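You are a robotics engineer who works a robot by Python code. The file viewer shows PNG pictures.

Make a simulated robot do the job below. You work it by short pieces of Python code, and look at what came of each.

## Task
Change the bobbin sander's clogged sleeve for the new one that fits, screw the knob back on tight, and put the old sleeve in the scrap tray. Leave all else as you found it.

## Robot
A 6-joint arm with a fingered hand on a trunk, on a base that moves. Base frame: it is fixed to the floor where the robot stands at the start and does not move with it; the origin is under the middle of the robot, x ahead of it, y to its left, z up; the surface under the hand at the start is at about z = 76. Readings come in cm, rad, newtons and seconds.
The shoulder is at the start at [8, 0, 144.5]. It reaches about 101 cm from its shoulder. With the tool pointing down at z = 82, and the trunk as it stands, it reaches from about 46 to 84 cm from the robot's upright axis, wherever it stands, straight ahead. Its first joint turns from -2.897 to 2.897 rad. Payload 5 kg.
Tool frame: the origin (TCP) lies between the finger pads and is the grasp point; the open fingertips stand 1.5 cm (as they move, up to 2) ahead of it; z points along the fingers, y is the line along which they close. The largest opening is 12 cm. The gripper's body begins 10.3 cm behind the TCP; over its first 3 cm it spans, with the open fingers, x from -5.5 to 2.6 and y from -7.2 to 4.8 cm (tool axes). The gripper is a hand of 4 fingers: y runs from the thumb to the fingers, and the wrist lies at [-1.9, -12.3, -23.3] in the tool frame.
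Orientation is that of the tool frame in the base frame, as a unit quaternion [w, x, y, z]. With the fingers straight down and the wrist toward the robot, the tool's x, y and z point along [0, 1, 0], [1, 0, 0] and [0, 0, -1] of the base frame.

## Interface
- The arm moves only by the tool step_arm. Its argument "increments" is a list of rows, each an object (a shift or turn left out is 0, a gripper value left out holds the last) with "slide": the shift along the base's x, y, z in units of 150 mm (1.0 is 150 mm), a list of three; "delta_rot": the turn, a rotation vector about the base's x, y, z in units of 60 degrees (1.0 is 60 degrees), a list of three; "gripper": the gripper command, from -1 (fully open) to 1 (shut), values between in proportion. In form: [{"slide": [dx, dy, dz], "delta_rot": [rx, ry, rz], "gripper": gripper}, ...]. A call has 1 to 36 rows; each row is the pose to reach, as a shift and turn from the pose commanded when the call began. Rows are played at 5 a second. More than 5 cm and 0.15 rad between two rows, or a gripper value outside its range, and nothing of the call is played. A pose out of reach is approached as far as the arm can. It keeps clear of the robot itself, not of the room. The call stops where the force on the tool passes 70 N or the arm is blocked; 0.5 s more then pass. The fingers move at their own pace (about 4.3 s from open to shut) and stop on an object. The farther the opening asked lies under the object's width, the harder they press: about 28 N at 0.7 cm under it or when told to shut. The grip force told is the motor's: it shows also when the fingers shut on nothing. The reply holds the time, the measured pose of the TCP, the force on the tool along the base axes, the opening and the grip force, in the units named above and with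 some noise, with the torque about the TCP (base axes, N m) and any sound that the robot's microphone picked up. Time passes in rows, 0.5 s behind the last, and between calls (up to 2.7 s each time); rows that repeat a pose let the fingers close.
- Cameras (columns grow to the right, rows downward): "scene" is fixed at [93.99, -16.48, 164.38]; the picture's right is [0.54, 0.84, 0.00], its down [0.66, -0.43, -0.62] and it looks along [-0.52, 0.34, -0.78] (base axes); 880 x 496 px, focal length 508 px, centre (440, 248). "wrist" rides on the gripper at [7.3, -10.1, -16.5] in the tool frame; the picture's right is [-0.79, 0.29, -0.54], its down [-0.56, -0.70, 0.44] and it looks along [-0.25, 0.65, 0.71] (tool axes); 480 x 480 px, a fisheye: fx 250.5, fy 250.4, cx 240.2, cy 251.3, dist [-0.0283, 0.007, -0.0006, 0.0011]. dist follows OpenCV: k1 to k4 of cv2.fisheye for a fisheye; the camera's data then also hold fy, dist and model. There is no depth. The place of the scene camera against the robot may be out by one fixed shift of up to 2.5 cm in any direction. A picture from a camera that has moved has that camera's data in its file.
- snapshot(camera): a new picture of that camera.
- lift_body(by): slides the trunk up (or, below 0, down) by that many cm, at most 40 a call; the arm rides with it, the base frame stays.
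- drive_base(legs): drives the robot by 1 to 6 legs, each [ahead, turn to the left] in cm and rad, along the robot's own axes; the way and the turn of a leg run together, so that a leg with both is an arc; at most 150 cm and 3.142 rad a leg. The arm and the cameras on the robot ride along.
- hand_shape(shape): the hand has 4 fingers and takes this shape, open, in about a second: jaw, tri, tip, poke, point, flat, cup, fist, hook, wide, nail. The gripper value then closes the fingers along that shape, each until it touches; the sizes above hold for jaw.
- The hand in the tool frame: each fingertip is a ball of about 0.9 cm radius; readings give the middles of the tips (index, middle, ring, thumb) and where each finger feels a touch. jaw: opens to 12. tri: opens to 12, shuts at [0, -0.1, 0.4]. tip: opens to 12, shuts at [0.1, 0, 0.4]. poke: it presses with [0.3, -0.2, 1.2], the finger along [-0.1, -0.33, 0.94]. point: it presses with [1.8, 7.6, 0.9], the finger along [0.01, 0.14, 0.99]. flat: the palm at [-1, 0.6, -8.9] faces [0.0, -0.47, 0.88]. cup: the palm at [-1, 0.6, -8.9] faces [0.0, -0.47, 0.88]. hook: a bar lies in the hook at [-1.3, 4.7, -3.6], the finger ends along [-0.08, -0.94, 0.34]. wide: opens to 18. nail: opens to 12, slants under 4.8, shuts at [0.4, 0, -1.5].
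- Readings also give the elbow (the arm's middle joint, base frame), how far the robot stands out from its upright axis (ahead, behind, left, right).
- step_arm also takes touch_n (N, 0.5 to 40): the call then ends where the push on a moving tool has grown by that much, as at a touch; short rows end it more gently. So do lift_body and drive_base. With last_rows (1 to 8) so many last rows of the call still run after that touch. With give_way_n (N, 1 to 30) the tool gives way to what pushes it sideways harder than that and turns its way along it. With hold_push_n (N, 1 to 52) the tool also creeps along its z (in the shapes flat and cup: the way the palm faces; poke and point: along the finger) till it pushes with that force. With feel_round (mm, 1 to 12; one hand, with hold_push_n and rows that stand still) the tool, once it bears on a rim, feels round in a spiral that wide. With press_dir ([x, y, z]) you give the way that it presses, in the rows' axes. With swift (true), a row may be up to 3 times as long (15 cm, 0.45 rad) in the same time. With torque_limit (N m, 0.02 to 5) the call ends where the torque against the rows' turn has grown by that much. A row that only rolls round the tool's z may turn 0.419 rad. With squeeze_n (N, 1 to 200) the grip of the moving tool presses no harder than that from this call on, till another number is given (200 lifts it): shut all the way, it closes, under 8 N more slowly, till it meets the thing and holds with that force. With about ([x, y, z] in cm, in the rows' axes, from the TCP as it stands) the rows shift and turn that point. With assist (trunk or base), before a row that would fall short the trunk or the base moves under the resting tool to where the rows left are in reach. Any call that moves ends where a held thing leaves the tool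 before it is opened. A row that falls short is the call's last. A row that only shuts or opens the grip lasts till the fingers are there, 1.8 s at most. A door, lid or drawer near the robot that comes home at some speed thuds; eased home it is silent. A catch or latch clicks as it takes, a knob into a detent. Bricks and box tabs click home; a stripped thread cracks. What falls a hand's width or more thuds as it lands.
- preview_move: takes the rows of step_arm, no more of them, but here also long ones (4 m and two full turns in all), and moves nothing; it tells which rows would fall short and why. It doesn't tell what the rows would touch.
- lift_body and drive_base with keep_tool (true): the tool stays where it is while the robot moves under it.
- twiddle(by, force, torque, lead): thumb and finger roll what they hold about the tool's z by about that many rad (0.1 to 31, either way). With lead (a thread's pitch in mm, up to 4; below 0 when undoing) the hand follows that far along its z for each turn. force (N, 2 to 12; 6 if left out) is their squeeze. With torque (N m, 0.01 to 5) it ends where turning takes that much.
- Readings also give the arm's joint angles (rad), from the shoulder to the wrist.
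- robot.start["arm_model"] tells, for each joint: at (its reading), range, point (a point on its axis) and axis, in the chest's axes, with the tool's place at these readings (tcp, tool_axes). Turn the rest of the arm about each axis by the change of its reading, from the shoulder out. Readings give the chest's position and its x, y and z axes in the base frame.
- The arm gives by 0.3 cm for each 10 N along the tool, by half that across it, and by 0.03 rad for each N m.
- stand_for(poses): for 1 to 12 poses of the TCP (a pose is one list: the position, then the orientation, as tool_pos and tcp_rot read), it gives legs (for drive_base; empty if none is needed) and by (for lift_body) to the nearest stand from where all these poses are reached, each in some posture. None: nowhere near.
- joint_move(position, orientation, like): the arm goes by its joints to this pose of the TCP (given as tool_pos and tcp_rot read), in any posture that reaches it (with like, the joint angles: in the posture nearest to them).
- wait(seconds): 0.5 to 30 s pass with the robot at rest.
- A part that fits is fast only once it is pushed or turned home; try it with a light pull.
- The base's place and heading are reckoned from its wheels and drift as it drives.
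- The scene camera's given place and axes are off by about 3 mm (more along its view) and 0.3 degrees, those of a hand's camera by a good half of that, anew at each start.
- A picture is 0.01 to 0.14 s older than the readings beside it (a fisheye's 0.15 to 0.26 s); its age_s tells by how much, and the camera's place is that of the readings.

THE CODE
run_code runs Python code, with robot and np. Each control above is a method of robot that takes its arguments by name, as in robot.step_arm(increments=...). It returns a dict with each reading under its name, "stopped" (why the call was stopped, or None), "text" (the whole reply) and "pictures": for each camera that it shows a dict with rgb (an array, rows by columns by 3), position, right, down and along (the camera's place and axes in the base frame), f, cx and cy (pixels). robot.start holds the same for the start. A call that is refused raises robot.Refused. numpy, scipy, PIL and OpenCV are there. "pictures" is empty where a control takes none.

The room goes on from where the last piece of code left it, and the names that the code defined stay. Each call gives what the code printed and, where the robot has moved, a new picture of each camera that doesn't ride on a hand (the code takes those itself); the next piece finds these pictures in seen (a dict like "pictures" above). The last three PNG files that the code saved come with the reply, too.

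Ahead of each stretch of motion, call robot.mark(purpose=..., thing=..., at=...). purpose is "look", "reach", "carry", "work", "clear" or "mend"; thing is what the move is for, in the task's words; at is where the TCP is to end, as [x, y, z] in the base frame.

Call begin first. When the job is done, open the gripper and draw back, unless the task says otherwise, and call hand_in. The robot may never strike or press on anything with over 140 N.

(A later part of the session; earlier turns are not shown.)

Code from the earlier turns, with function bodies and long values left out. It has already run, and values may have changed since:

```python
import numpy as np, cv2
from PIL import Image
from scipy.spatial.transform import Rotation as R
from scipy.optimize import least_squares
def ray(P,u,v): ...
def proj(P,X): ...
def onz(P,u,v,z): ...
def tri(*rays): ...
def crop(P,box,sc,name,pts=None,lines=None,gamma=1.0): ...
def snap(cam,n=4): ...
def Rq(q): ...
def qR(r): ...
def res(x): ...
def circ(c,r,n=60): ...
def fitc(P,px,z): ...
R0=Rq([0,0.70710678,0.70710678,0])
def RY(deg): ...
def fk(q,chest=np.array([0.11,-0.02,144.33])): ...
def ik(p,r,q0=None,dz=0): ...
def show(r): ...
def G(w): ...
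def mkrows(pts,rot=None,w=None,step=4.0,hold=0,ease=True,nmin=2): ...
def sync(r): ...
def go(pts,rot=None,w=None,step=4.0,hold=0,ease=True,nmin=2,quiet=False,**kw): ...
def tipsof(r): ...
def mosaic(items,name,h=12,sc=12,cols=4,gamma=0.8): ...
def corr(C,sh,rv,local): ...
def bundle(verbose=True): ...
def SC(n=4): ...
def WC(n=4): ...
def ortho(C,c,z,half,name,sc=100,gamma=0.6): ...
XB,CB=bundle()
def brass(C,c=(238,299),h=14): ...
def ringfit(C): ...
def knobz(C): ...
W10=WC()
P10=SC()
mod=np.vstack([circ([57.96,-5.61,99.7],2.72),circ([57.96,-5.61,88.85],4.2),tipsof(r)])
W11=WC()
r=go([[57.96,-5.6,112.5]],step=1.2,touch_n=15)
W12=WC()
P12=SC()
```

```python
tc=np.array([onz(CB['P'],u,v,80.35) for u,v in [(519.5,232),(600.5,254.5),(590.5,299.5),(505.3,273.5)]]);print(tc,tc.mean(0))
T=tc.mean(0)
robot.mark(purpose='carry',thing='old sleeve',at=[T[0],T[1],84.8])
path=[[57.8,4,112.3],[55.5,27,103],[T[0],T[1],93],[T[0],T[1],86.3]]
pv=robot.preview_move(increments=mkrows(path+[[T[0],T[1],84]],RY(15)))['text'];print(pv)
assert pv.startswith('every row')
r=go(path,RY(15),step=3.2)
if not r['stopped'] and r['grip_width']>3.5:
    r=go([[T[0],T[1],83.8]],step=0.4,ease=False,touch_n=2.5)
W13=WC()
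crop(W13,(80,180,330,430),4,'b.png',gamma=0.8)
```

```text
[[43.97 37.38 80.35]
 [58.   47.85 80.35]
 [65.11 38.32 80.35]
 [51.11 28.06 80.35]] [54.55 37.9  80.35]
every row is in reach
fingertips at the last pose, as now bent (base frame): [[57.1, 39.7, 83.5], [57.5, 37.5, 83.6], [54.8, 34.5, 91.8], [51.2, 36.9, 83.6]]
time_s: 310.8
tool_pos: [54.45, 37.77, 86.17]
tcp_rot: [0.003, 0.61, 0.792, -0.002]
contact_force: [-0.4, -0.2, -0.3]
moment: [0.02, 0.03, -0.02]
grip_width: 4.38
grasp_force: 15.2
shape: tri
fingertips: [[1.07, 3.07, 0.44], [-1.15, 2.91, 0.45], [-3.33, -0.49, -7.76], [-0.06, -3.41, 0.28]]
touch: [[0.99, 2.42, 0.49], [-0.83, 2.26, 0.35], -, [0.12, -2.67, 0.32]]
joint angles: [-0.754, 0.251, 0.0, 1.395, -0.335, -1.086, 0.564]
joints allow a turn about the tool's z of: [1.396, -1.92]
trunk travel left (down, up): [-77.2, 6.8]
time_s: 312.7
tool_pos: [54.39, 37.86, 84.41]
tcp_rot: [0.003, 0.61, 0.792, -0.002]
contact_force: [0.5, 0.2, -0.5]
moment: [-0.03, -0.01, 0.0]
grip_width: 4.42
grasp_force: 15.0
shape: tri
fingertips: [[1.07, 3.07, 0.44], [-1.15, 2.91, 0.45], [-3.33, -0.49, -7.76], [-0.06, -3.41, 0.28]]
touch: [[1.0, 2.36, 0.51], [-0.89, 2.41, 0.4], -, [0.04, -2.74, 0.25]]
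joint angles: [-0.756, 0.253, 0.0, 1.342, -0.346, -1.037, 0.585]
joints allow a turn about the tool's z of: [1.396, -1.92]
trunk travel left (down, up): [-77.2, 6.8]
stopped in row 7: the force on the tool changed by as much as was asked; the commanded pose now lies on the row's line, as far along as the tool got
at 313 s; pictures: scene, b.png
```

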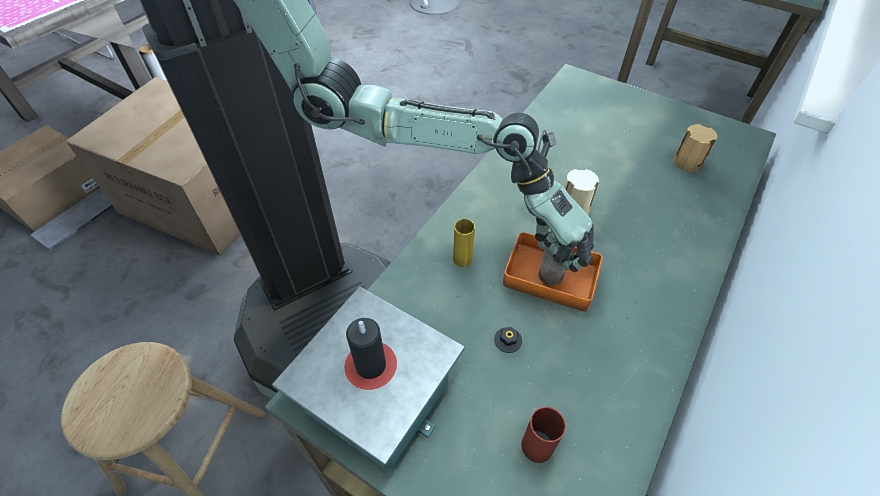

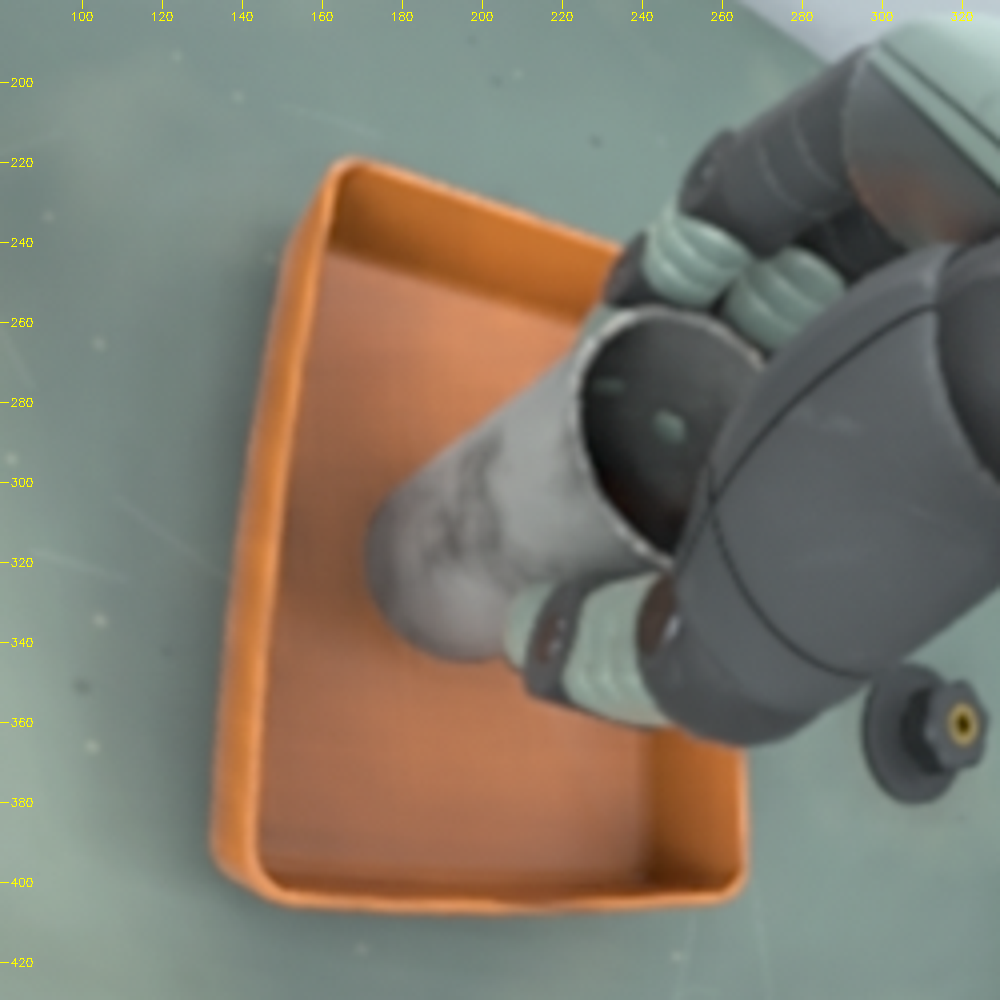

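```python
robot.mark(purpose='clear',thing='old sleeve',at=[54.4,37.9,91])
r=robot.step_arm(increments=[{'gripper':G(8)}]);print(r['stopped'],r['grip_width'],r.get('touch'))
RS=np.array([80.39,13.09])
path=[[54.39,37.86,89.5],[57,35.5,93],[76,17,93],[RS[0],RS[1],90.5]]
pv=robot.preview_move(increments=mkrows(path+[[RS[0],RS[1],84]],RY(0)))['text'];print(pv)
assert pv.startswith('every row') and r['grip_width']>7
robot.mark(purpose='reach',thing='new sleeve (red)',at=[RS[0],RS[1],84.2])
r=go(path,RY(0),step=3.5)
W14=WC();P14=SC()
mod=np.vstack([circ([*RS,86.6],2.72),circ([*RS,75.7],2.72),tipsof(r)])
crop(W14,(130,230,290,390),6,'b.png',pts=proj(W14,mod),gamma=0.7)
```

```text
None 7.91 None
every row is in reach
fingertips at the last pose, as now bent (base frame): [[85.4, 14.2, 83.6], [85.4, 12.0, 83.6], [79.7, 9.7, 90.7], [75.5, 13.0, 83.8]]
time_s: 318.1
tool_pos: [80.36, 13.05, 90.45]
tcp_rot: [0.0, 0.705, 0.71, 0.001]
contact_force: [0.9, -0.3, 0.3]
moment: [0.01, 0.0, 0.04]
grip_width: 7.94
grasp_force: 0.1
shape: tri
fingertips: [[1.08, 4.95, 0.49], [-1.16, 4.88, 0.49], [-3.3, -0.78, -6.57], [0.02, -4.99, 0.4]]
joint angles: [-0.182, 0.634, 0.0, 0.901, -0.136, -0.899, 0.225]
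joints allow a turn about the tool's z of: [0.698, -0.873]
trunk travel left (down, up): [-77.2, 6.8]
at 318 s; pictures: scene, b.png
```

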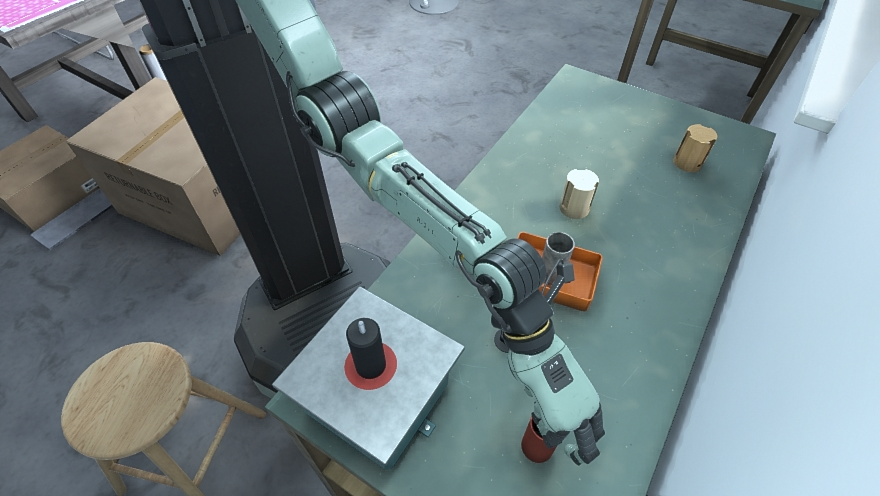

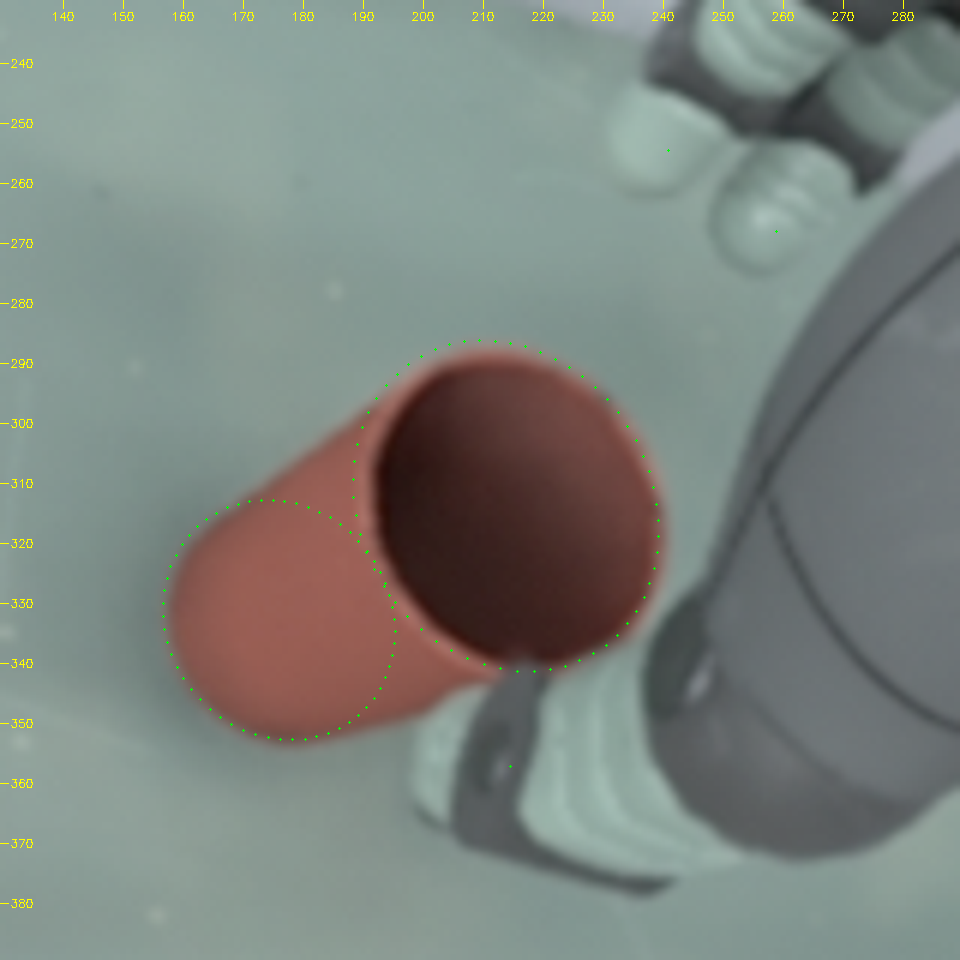

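```python
r=go([[80.42,12.98,84.15]],w=7.2,step=2,quiet=True);print(r['stopped'],r['tool_pos'],r['contact_force'])
r=robot.step_arm(increments=[{'gripper':1}]*3,squeeze_n=15);show(r)
W15=WC()
crop(W15,(130,200,330,400),5,'b.png',gamma=0.7)
```

```text
None [80.47, 12.96, 84.22] [0.1, -0.2, 0.1]
time_s: 321.9
tool_pos: [80.46, 12.96, 84.18]
tcp_rot: [0.002, 0.705, 0.71, 0.001]
contact_force: [0.1, -0.4, -0.3]
mean force: [0.02, 0.08, -0.26]
moment: [0.02, -0.03, 0.02]
grip_width: 4.37
grasp_force: 15.4
shape: tri
fingertips: [[1.14, 2.89, 0.51], [-1.08, 3.02, 0.45], [-3.36, -0.68, -7.51], [0.02, -3.38, 0.28]]
touch: [[1.08, 2.29, 0.54], [-1.07, 2.36, 0.39], -, [-0.2, -2.67, 0.43]]
joint angles: [-0.18, 0.716, 0.0, 0.56, -0.175, -0.642, 0.278]
joints allow a turn about the tool's z of: [0.349, -0.349]
trunk travel left (down, up): [-77.2, 6.8]
at 322 s; pictures: scene, b.png
```

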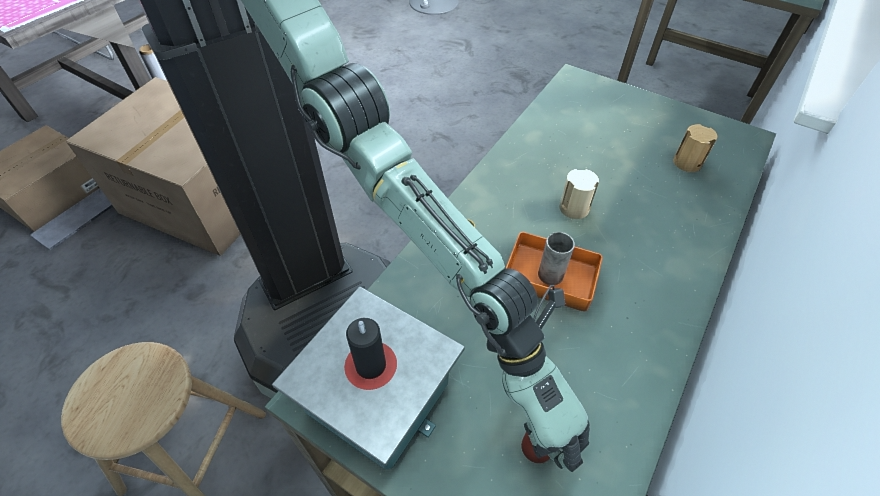

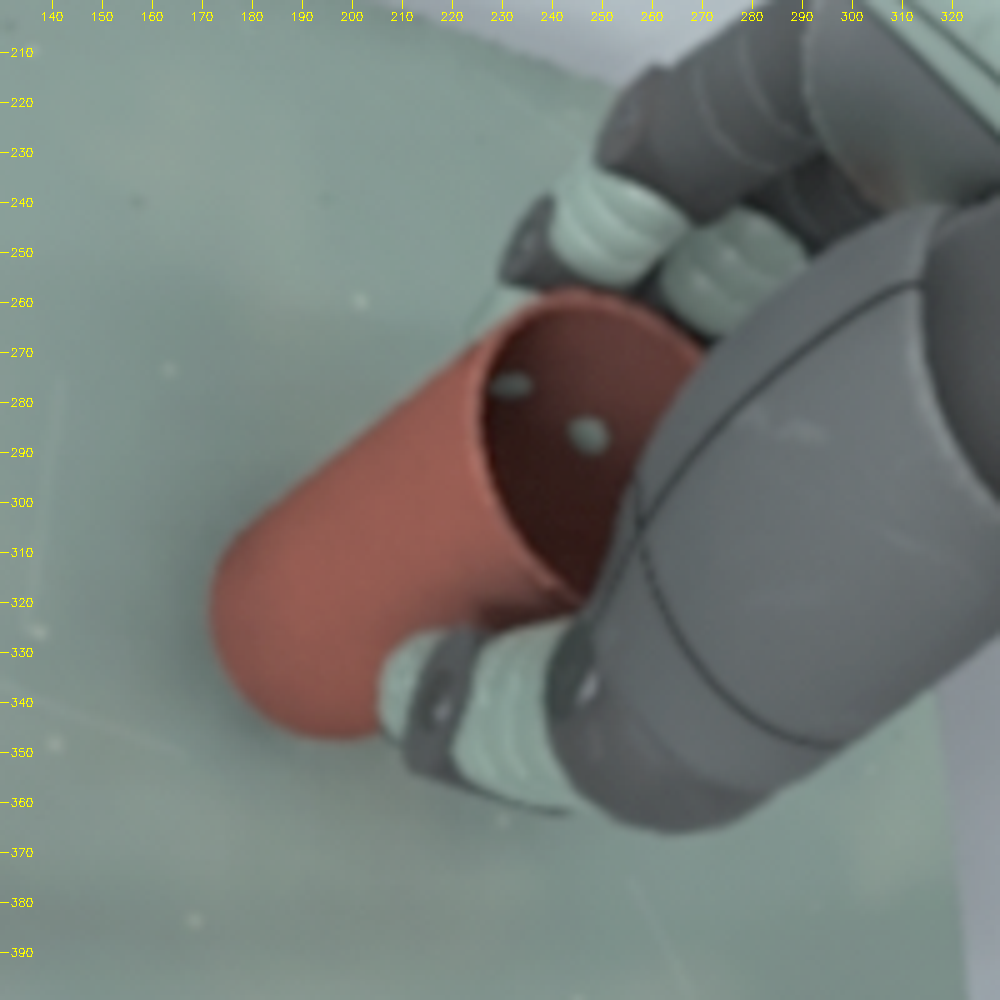

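```python
robot.mark(purpose='carry',thing='new sleeve (red)',at=[57.95,-5.6,97.3])
path=[[80.3,12.9,90],[77,10.5,105],[66,1.5,112.6],[57.98,-5.55,112.2]]
pv=robot.preview_move(increments=mkrows(path))['text'];print(pv)
assert pv.startswith('every row')
r=go(path,step=3.0)
W16=WC();P16=SC()
crop(W16,(130,200,330,400),5,'b.png',gamma=0.7)
crop(P16,(310,270,420,400),8,'c.png',gamma=0.7)
```

```text
every row is in reach
fingertips at the last pose, as now bent (base frame): [[60.9, -4.5, 111.8], [61.0, -6.7, 111.9], [57.3, -8.9, 119.9], [54.6, -5.6, 112.0]]
time_s: 326.7
tool_pos: [58.12, -5.71, 112.18]
tcp_rot: [-0.001, 0.705, 0.71, 0.001]
contact_force: [-0.1, -0.1, -1.3]
moment: [-0.01, 0.0, -0.02]
grip_width: 4.36
grasp_force: 15.0
shape: tri
fingertips: [[1.14, 2.89, 0.51], [-1.2, 2.94, 0.49], [-3.28, -0.43, -7.88], [0.19, -3.45, 0.35]]
touch: [[1.0, 2.28, 0.4], [-1.03, 2.35, 0.41], -, [-0.13, -2.69, 0.34]]
joint angles: [0.204, 0.272, 0.0, 2.206, 0.134, -1.843, -0.131]
joints allow a turn about the tool's z of: [0.873, -0.698]
trunk travel left (down, up): [-77.2, 6.8]
at 327 s; pictures: scene, b.png, c.png
```

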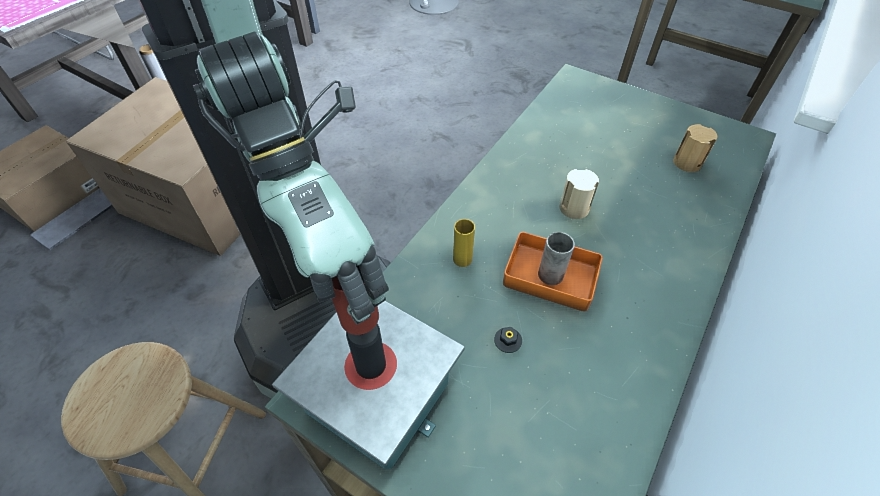

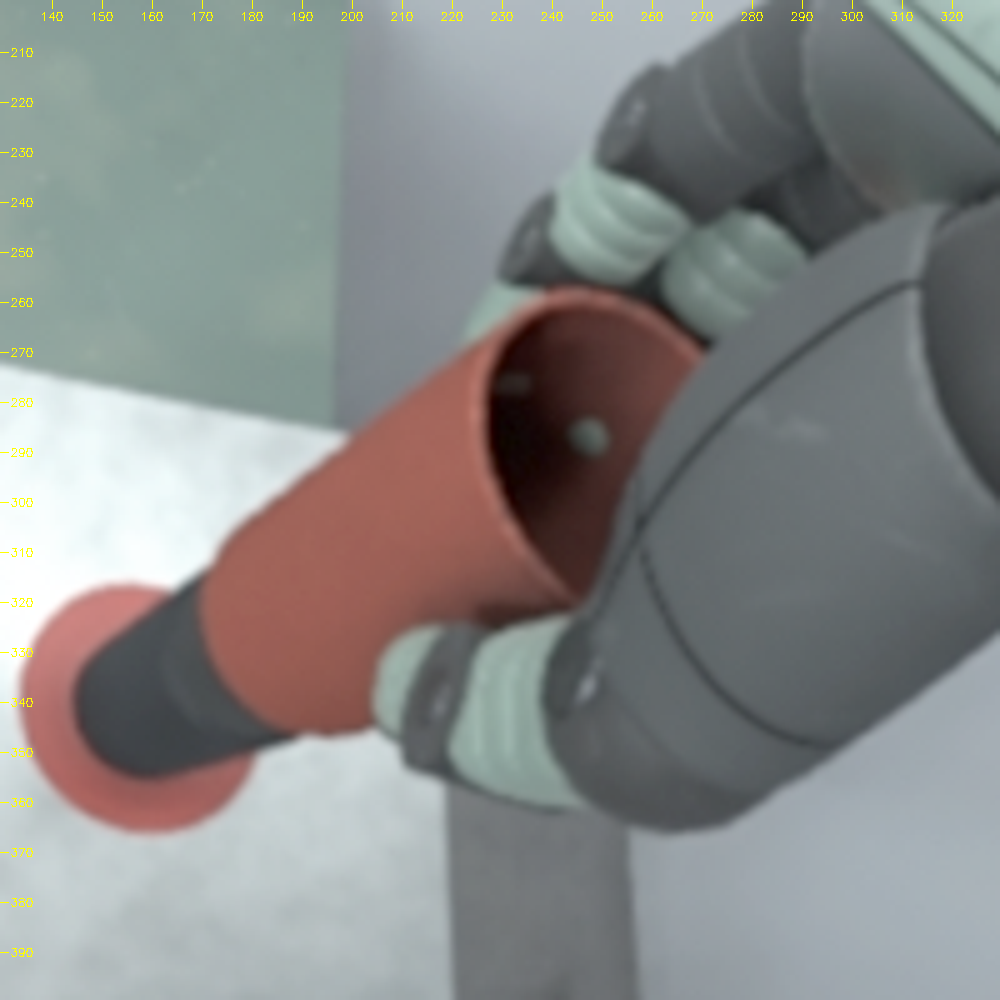

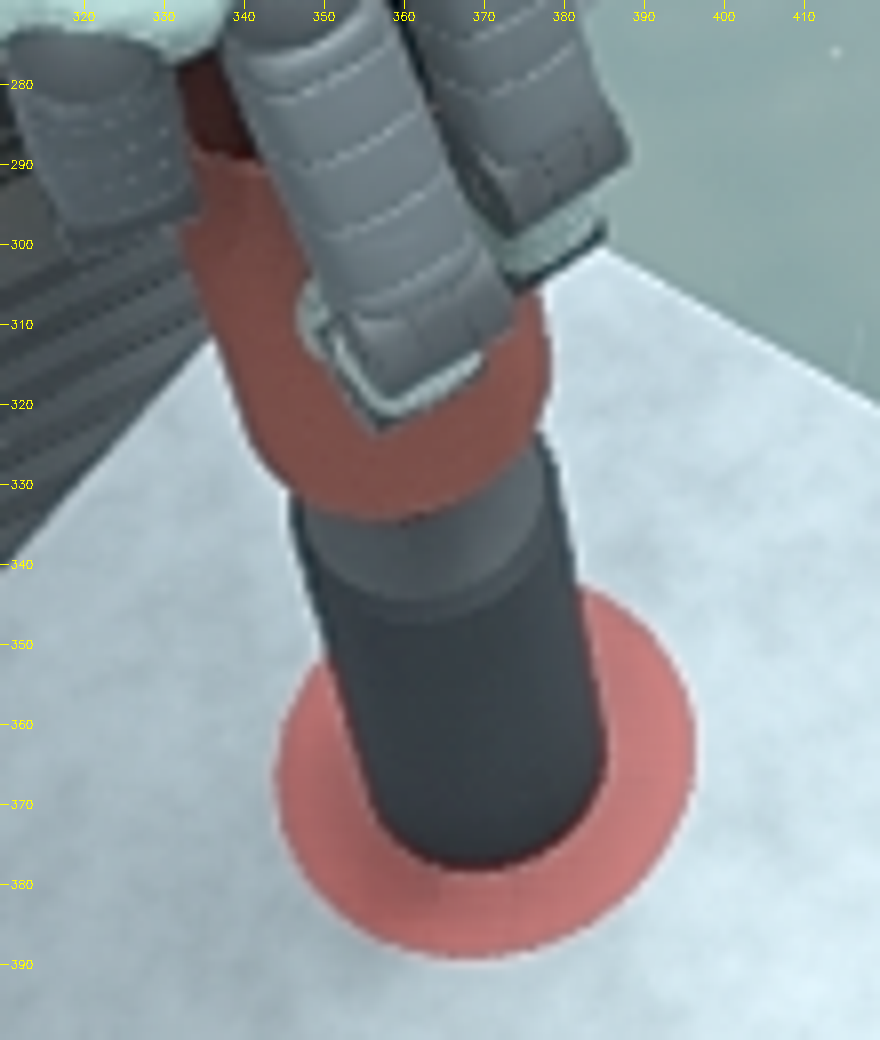

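```python
from scipy.ndimage import map_coordinates
def rim(p,h,rad,t):
    Rr=R.from_rotvec([p[3],p[4],0])
    return p[:3]+Rr.apply(np.c_[rad*np.cos(t),rad*np.sin(t),np.full(len(t),h)])
def edges(C,uv,nrm,w=3.5):
    s=np.arange(-w,w+.01,0.1);out=[]
    for a,n in zip(uv,nrm):
        q=a+s[:,None]*n
        I=np.stack([map_coordinates(C['rgb'][...,k].astype(float),[q[:,1],q[:,0]],order=1) for k in range(3)],1)
        g=np.linalg.norm(I[12:]-I[:-12],axis=1);ww=np.clip(g-0.7*g.max(),0,None)
        out.append(a+n*(ww@s[6:-6]/ww.sum()))
    return np.array(out)
def fitsl(Wc,Pc,p0,L=11.0):
    specs=[(Wc,0,2.74,np.radians(np.arange(85,185,6)),3),(Pc,0,2.74,np.radians(np.arange(-85,55,6)),3),(Wc,L,2.55,np.radians(np.arange(50,170,6)),3),(Wc,L,2.74,np.radians(np.arange(-20,45,6)),2.5)]
    p=np.array(p0,float)
    for it in range(4):
        D=[]
        for C,h,ra,t,w in specs:
            uv=proj(C,rim(p,h,ra,t));tg=proj(C,rim(p,h,ra,t+.01))-uv;n=np.c_[tg[:,1],-tg[:,0]];n/=np.linalg.norm(n,axis=1)[:,None]
            D.append((edges(C,uv,n,w),n))
        f=lambda p:np.concatenate([((proj(C,rim(p,h,ra,t))-e)*n).sum(1) for (C,h,ra,t,w),(e,n) in zip(specs,D)])
        s=least_squares(f,p,loss='soft_l1',f_scale=0.4);p=s.x
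    return p,np.std(s.fun)
np.set_printoptions(precision=3)
po,e=fitsl(W12,P12,[57.85,-5.6,104,0,0]);print(po,e)
pn,e=fitsl(W16,P16,[57.9,-5.6,103.7,0,0.04]);print(pn,e)
t=np.linspace(0,6.28,60)
mod=np.vstack([rim(pn,0,2.74,t),rim(pn,11,2.74,t),circ([57.96,-5.61,99.6],2.25),circ([57.96,-5.61,88.85],2.5)])
crop(W16,(130,230,290,390),6,'b.png',pts=proj(W16,mod),gamma=0.7)
crop(P16,(310,270,420,400),8,'c.png',pts=proj(P16,mod),gamma=0.7)
print(ringfit(W12),ringfit(W16),ringfit(P16))
```

```text
[ 57.881  -5.564 104.056  -0.016   0.015] 0.6586033233709625
[ 57.868  -5.617 103.675   0.026   0.029] 0.4440061382901744
[0.063 0.297 4.112] [-0.165 -0.052  4.089] [0.043 0.017 4.128]
at 327 s; pictures: b.png, c.png
```

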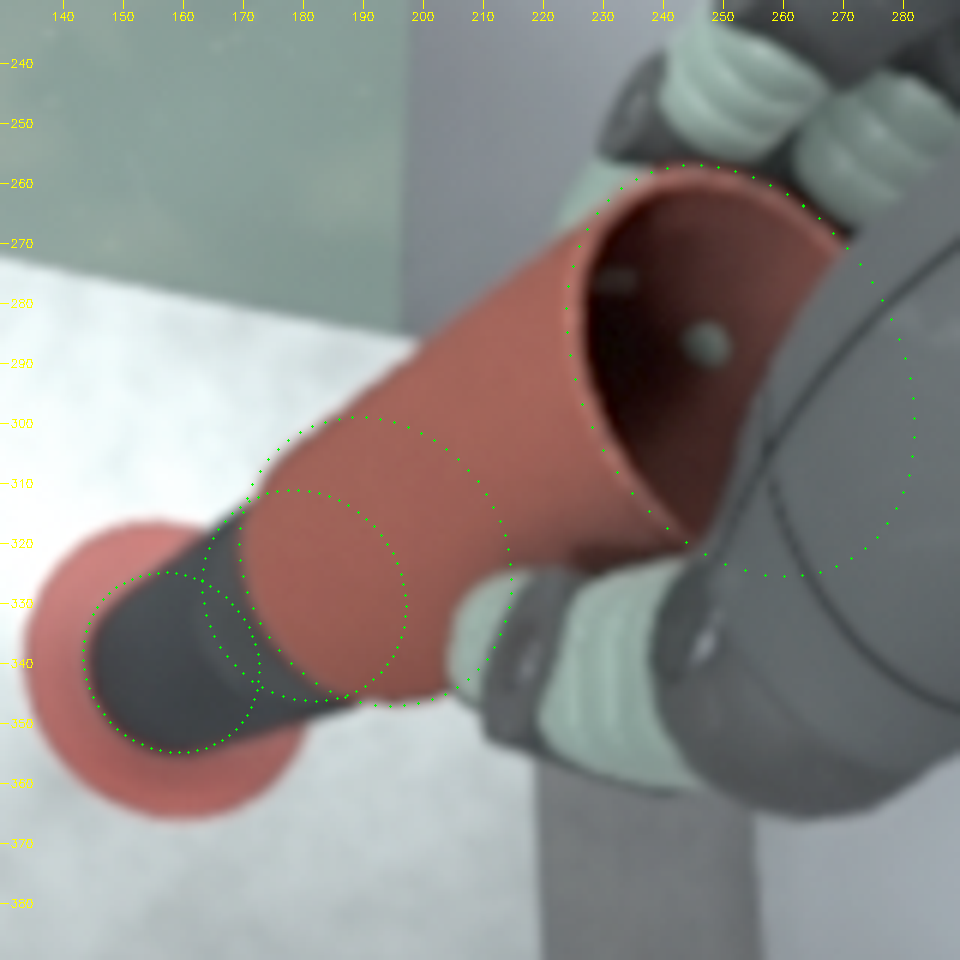

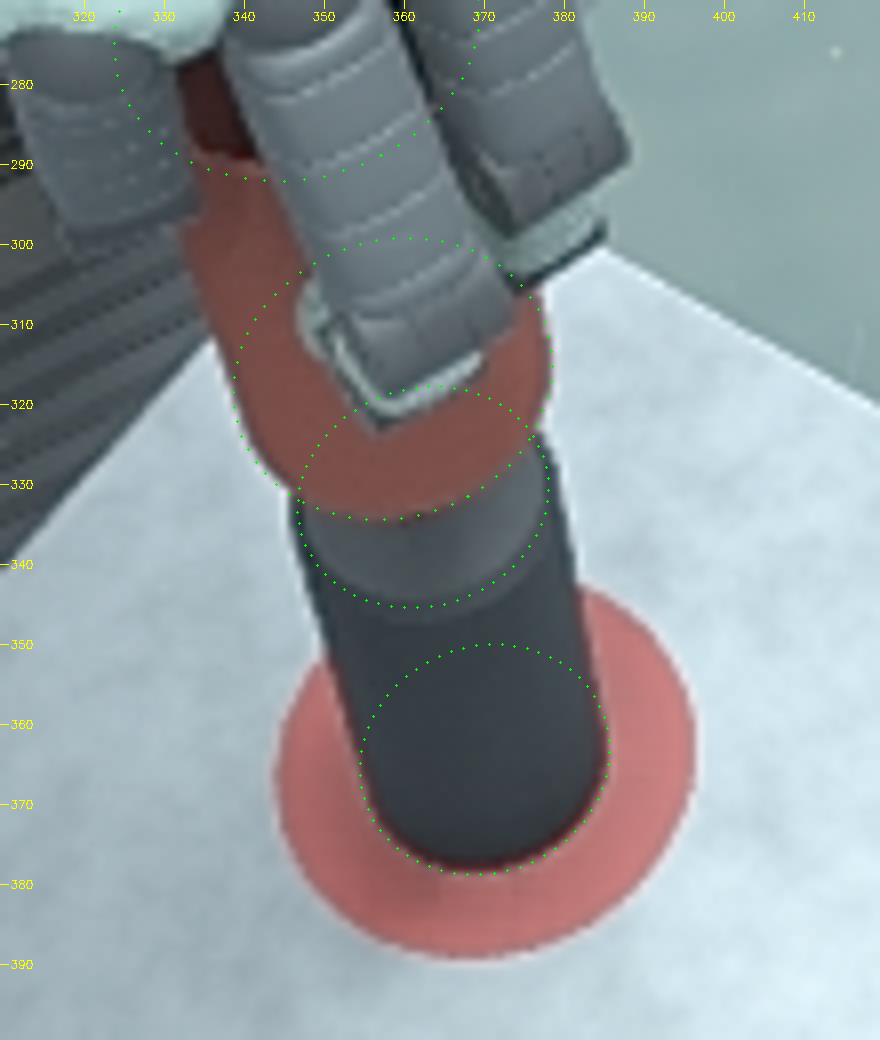

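```python
robot.mark(purpose='work',thing='new sleeve (red)',at=[57.95,-5.6,97.2])
r=go([[58.02,-5.52,107.5],[57.92,-5.47,102],[57.9,-5.47,96.7]],step=0.8,ease=False,touch_n=6)
W17=WC();P17=SC()
crop(W17,(130,200,330,400),5,'b.png',gamma=0.7)
crop(P17,(310,270,420,400),8,'c.png',gamma=0.7)
```

```text
time_s: 333.6
tool_pos: [57.98, -5.41, 97.37]
tcp_rot: [-0.001, 0.705, 0.71, 0.002]
contact_force: [1.1, -0.2, 0.0]
moment: [0.01, -0.15, -0.02]
grip_width: 4.39
grasp_force: 14.9
shape: tri
fingertips: [[1.14, 2.89, 0.51], [-1.16, 2.9, 0.34], [-3.28, -0.43, -7.88], [0.15, -3.55, 0.29]]
touch: [[0.86, 2.3, 0.34], [-0.99, 2.27, 0.42], -, [-0.1, -2.73, 0.35]]
joint angles: [0.201, 0.059, 0.0, 1.976, 0.129, -1.4, -0.185]
joints allow a turn about the tool's z of: [1.571, -1.571]
trunk travel left (down, up): [-77.2, 6.8]
stopped in row 20: the force on the tool changed by as much as was asked; the commanded pose now lies on the row's line, as far along as the tool got
at 334 s; pictures: scene, b.png, c.png
```

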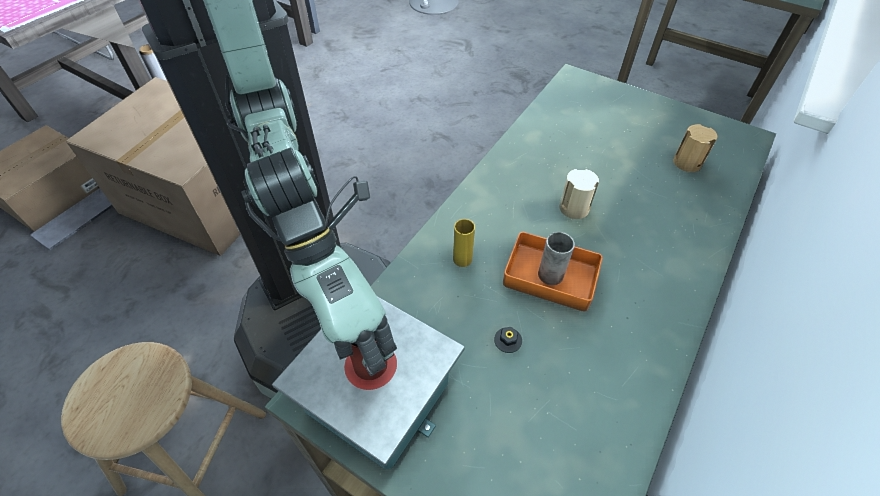

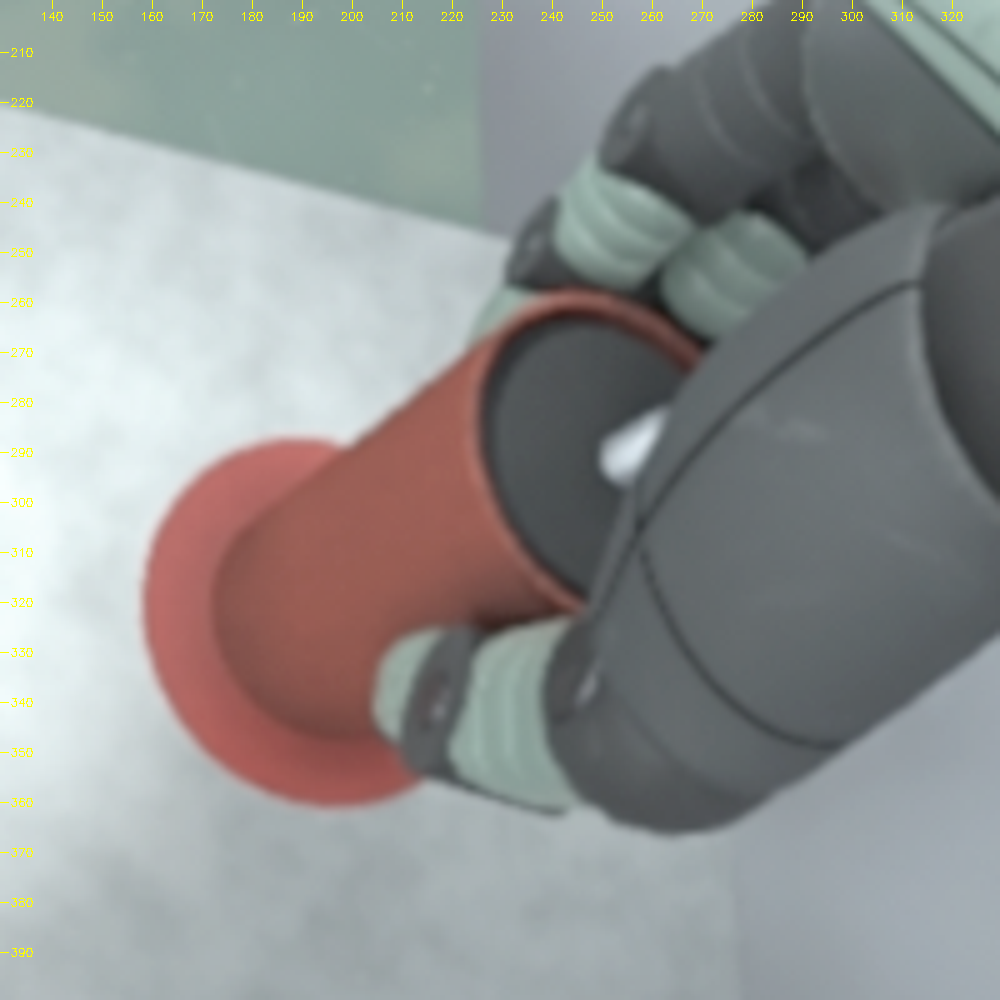

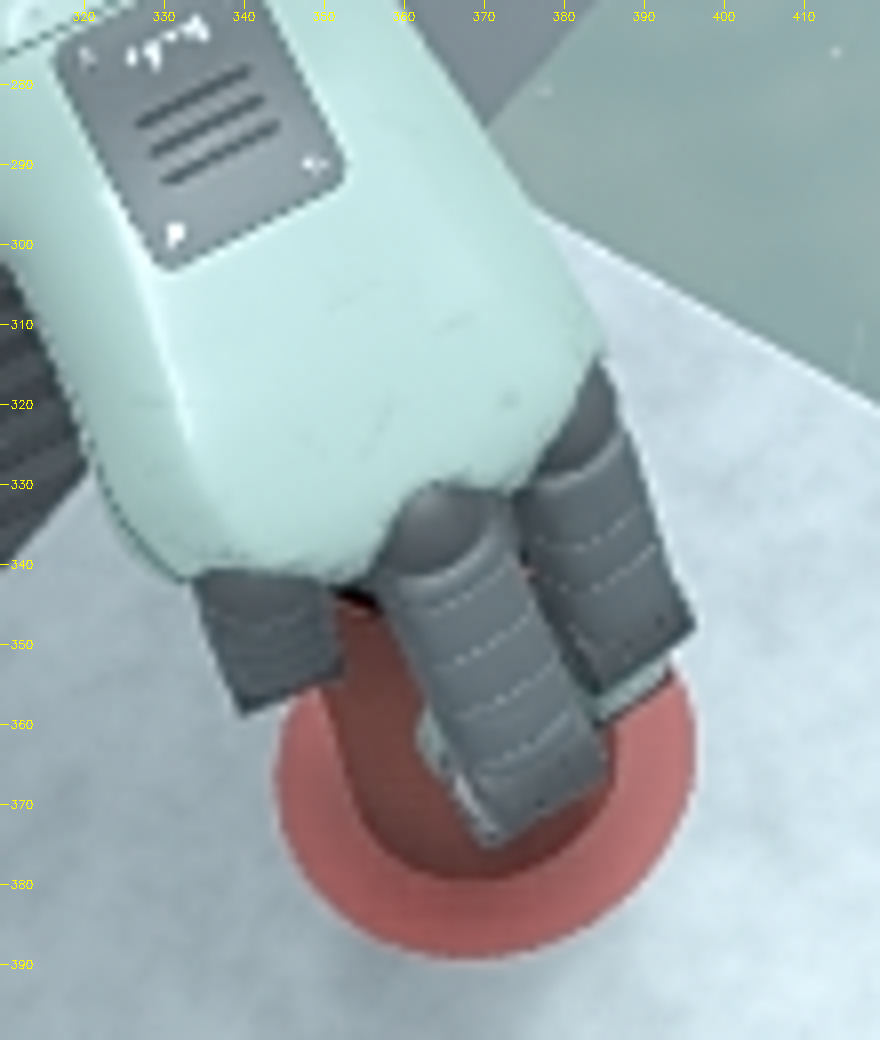

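```python
KB,e=tri(ray(P17,508.9,333.7),ray(W13,*brass(W13,(320,360),7)[0]));print(KB,e)
for uv in [(510,326.5),(517.3,332),(516,339.3),(508.3,342),(500.8,336),(502,328.3)]:
    d=onz(P17,*uv,KB[2]-.1)-onz(P17,508.9,333.7,KB[2]);print(np.hypot(*d[:2]),np.degrees(np.arctan2(d[1],d[0]))%60)
a=np.hstack([ortho(P17,KB,KB[2],3.2,None,80),ortho(W13,KB,KB[2],3.2,None,80)]).astype(float)
Image.fromarray(np.clip((a-50)*1.8,0,255).astype(np.uint8)).save('a.png')
```

```text
[61.573 21.085 78.2  ] [np.float64(0.09818820170384476), np.float64(0.09818820170384258)]
1.6630454265603687 14.634558964939885
1.7155629374972294 11.532226078195052
1.704528999170682 15.154226826953057
1.7327472201602898 18.965352843911987
1.635873579076802 12.867162289522525
1.7283281271888542 12.020918603559721
at 334 s; pictures: a.png
```

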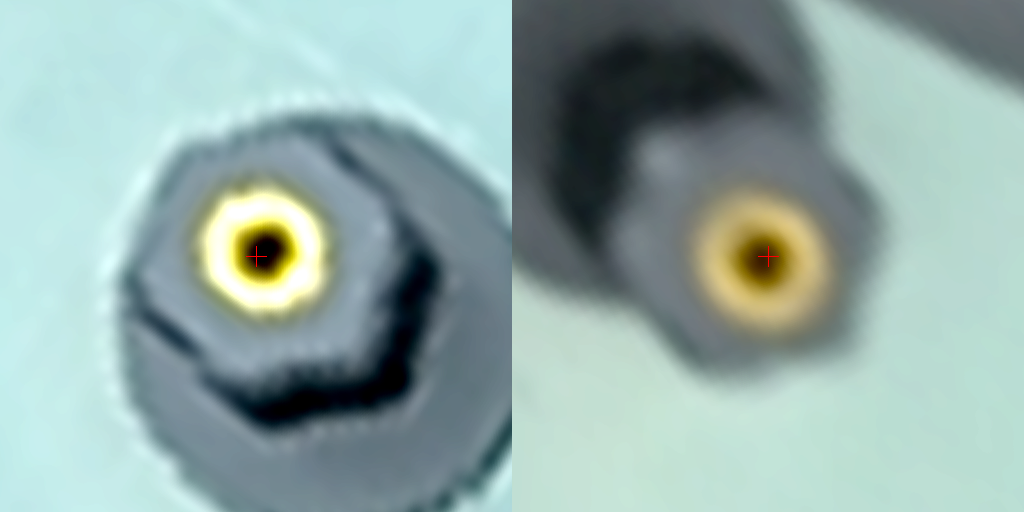

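```python
robot.mark(purpose='clear',thing='new sleeve (red)',at=[57.95,-5.45,105])
r=robot.step_arm(increments=[{'gripper':G(7.5)}]);print(r['stopped'],r['grip_width'],r.get('touch'));sync(r)
path=[[57.98,-5.45,103],[58.5,-2,106],[60.8,13,102],[KB[0],KB[1],91],[KB[0],KB[1],82.5]]
pv=robot.preview_move(increments=mkrows(path+[[KB[0],KB[1],77.8]],RY(43)))['text'];print(pv)
assert pv.startswith('every row') and r['grip_width']>6.8
robot.mark(purpose='reach',thing='knob',at=[KB[0],KB[1],77.9])
r=go(path,RY(43),step=3.5,quiet=True);print(r['stopped'])
r=robot.hand_shape(shape='tip');show(r)
W18=WC();P18=SC()
mod=np.vstack([circ(KB,.8,16),circ(KB-[0,0,2.25],2.73),tipsof(r)])
crop(W18,(130,230,290,390),6,'b.png',pts=proj(W18,mod),gamma=0.7)
crop(P18,(330,300,410,400),10,'c.png',gamma=0.7)
```

```text
None 7.38 None
every row is in reach
fingertips at the last pose, as now bent (base frame): [[64.2, 25.1, 77.2], [65.7, 23.4, 77.2], [63.2, 18.1, 84.3], [58.0, 17.9, 77.4]]
None
time_s: 340.3
tool_pos: [61.51, 21.18, 82.44]
tcp_rot: [-0.001, 0.401, 0.916, 0.0]
contact_force: [-0.4, 0.2, -0.1]
moment: [0.01, 0.01, 0.01]
grip_width: 10.79
grasp_force: 0.1
shape: tip
fingertips: [[0.08, 6.88, 0.29], [-1.25, -0.48, -5.07], [-3.28, -0.79, -6.6], [0.04, -7.06, 0.2]]
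joint angles: [-0.246, 0.236, 0.0, 1.306, 0.353, -0.986, -0.611]
trunk travel left (down, up): [-77.2, 6.8]
at 343 s; pictures: scene, b.png, c.png
```

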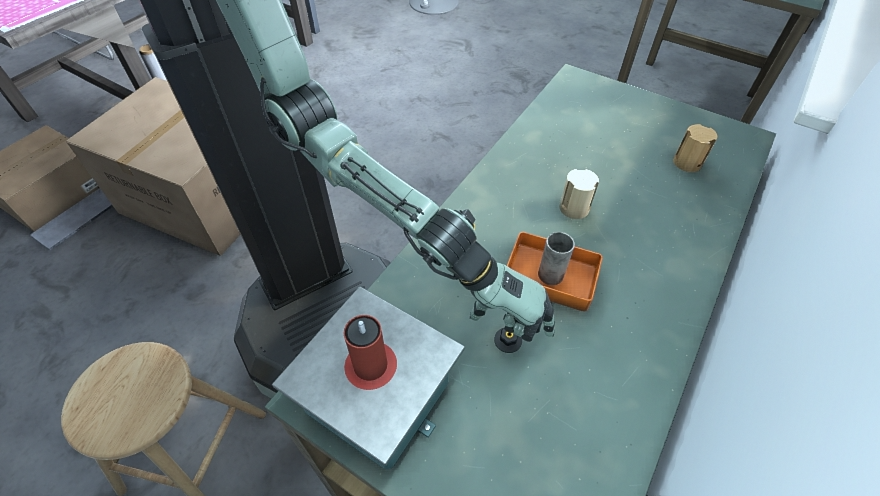

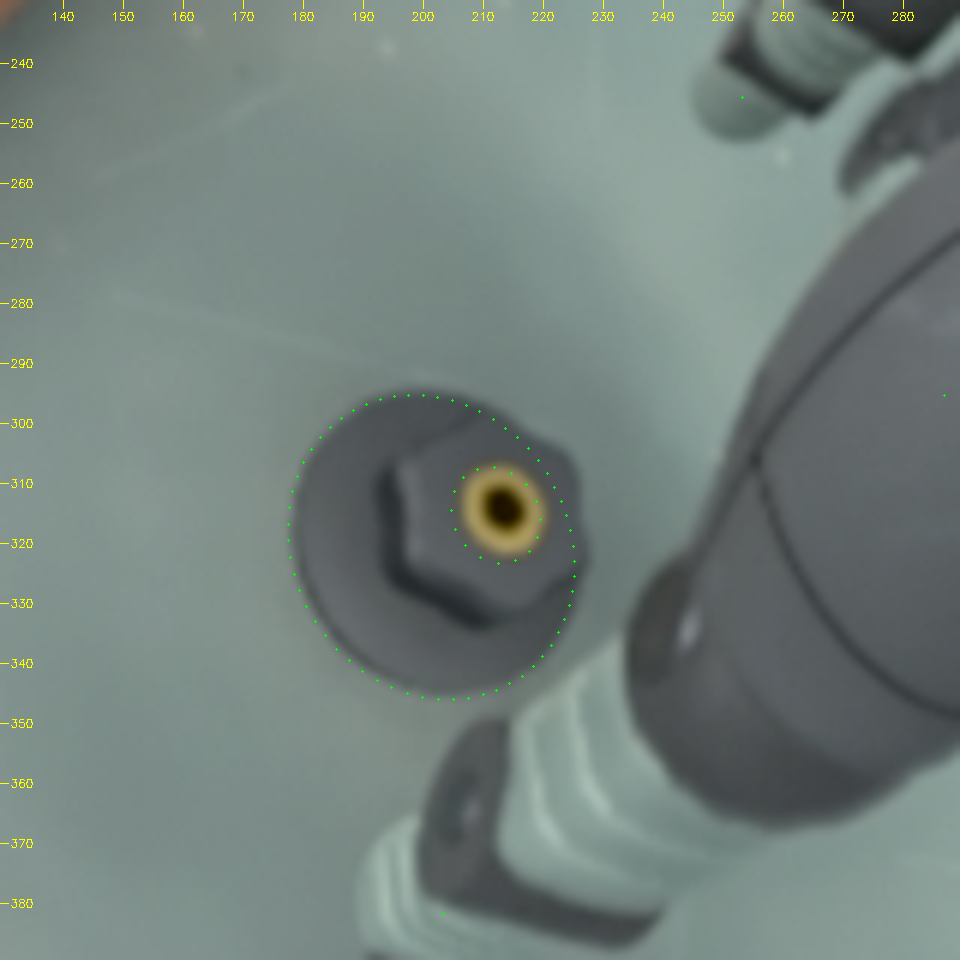

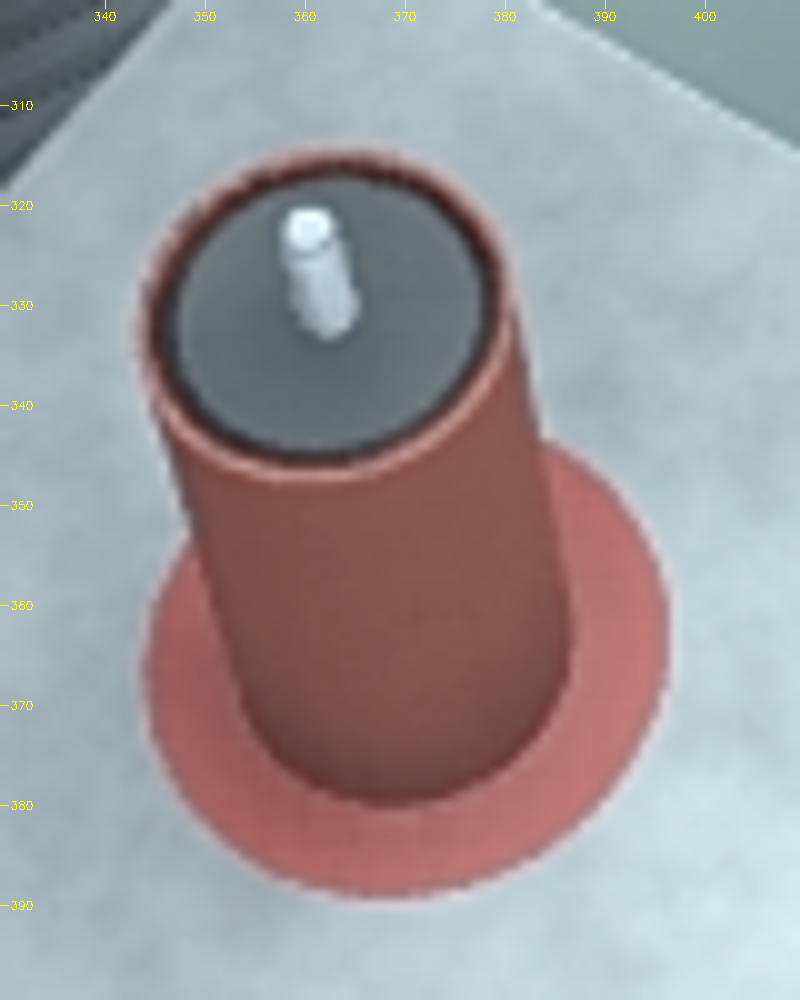

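```python
KB,e=tri(ray(P17,508.9,333.7),ray(W13,*brass(W13,(320,360),7)[0]),ray(W18,*brass(W18,(213,314))[0]));print(KB,e)
k=onz(W18,*brass(W18,(213,314))[0],KB[2]);print(k)
tg=(k+KB)/2+RY(43).apply([0,0.08,0.3])
sync(r)
r=go([tg],RY(43),w=4.2,step=0.5,quiet=True,touch_n=5);print(r['stopped'],r['tool_pos'],r['grip_width'])
r=robot.step_arm(increments=[{'gripper':1}]*3,squeeze_n=10);show(r)
W19=WC();print(brass(W19,(241,298)))
crop(W19,(150,230,290,370),7,'b.png',gamma=0.7)
```

```text
[61.61  21.092 78.246] [np.float64(0.06628312435570641), np.float64(0.13893090785594417), np.float64(0.07998633231851932)]
[61.699 21.119 78.246]
None [61.67, 21.23, 78.01] 4.34
time_s: 351.0
tool_pos: [61.66, 21.22, 78.0]
tcp_rot: [-0.001, 0.401, 0.916, 0.0]
contact_force: [0.1, 0.6, 0.6]
mean force: [0.07, -0.12, 0.26]
moment: [-0.01, -0.02, 0.0]
grip_width: 3.15
grasp_force: 10.0
shape: tip
fingertips: [[0.02, 2.29, 0.52], [-1.17, -0.42, -6.74], [-3.36, -0.71, -7.5], [0.04, -2.59, 0.34]]
touch: [[0.11, 1.75, 0.47], -, -, [0.1, -1.88, 0.33]]
joint angles: [-0.241, 0.271, 0.0, 1.126, 0.396, -0.853, -0.682]
joints allow a turn about the tool's z of: [1.92, -0.873]
trunk travel left (down, up): [-77.2, 6.8]
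(array([235.214, 299.777]), array([13.963, 17.156]))
at 351 s; pictures: scene, b.png
```

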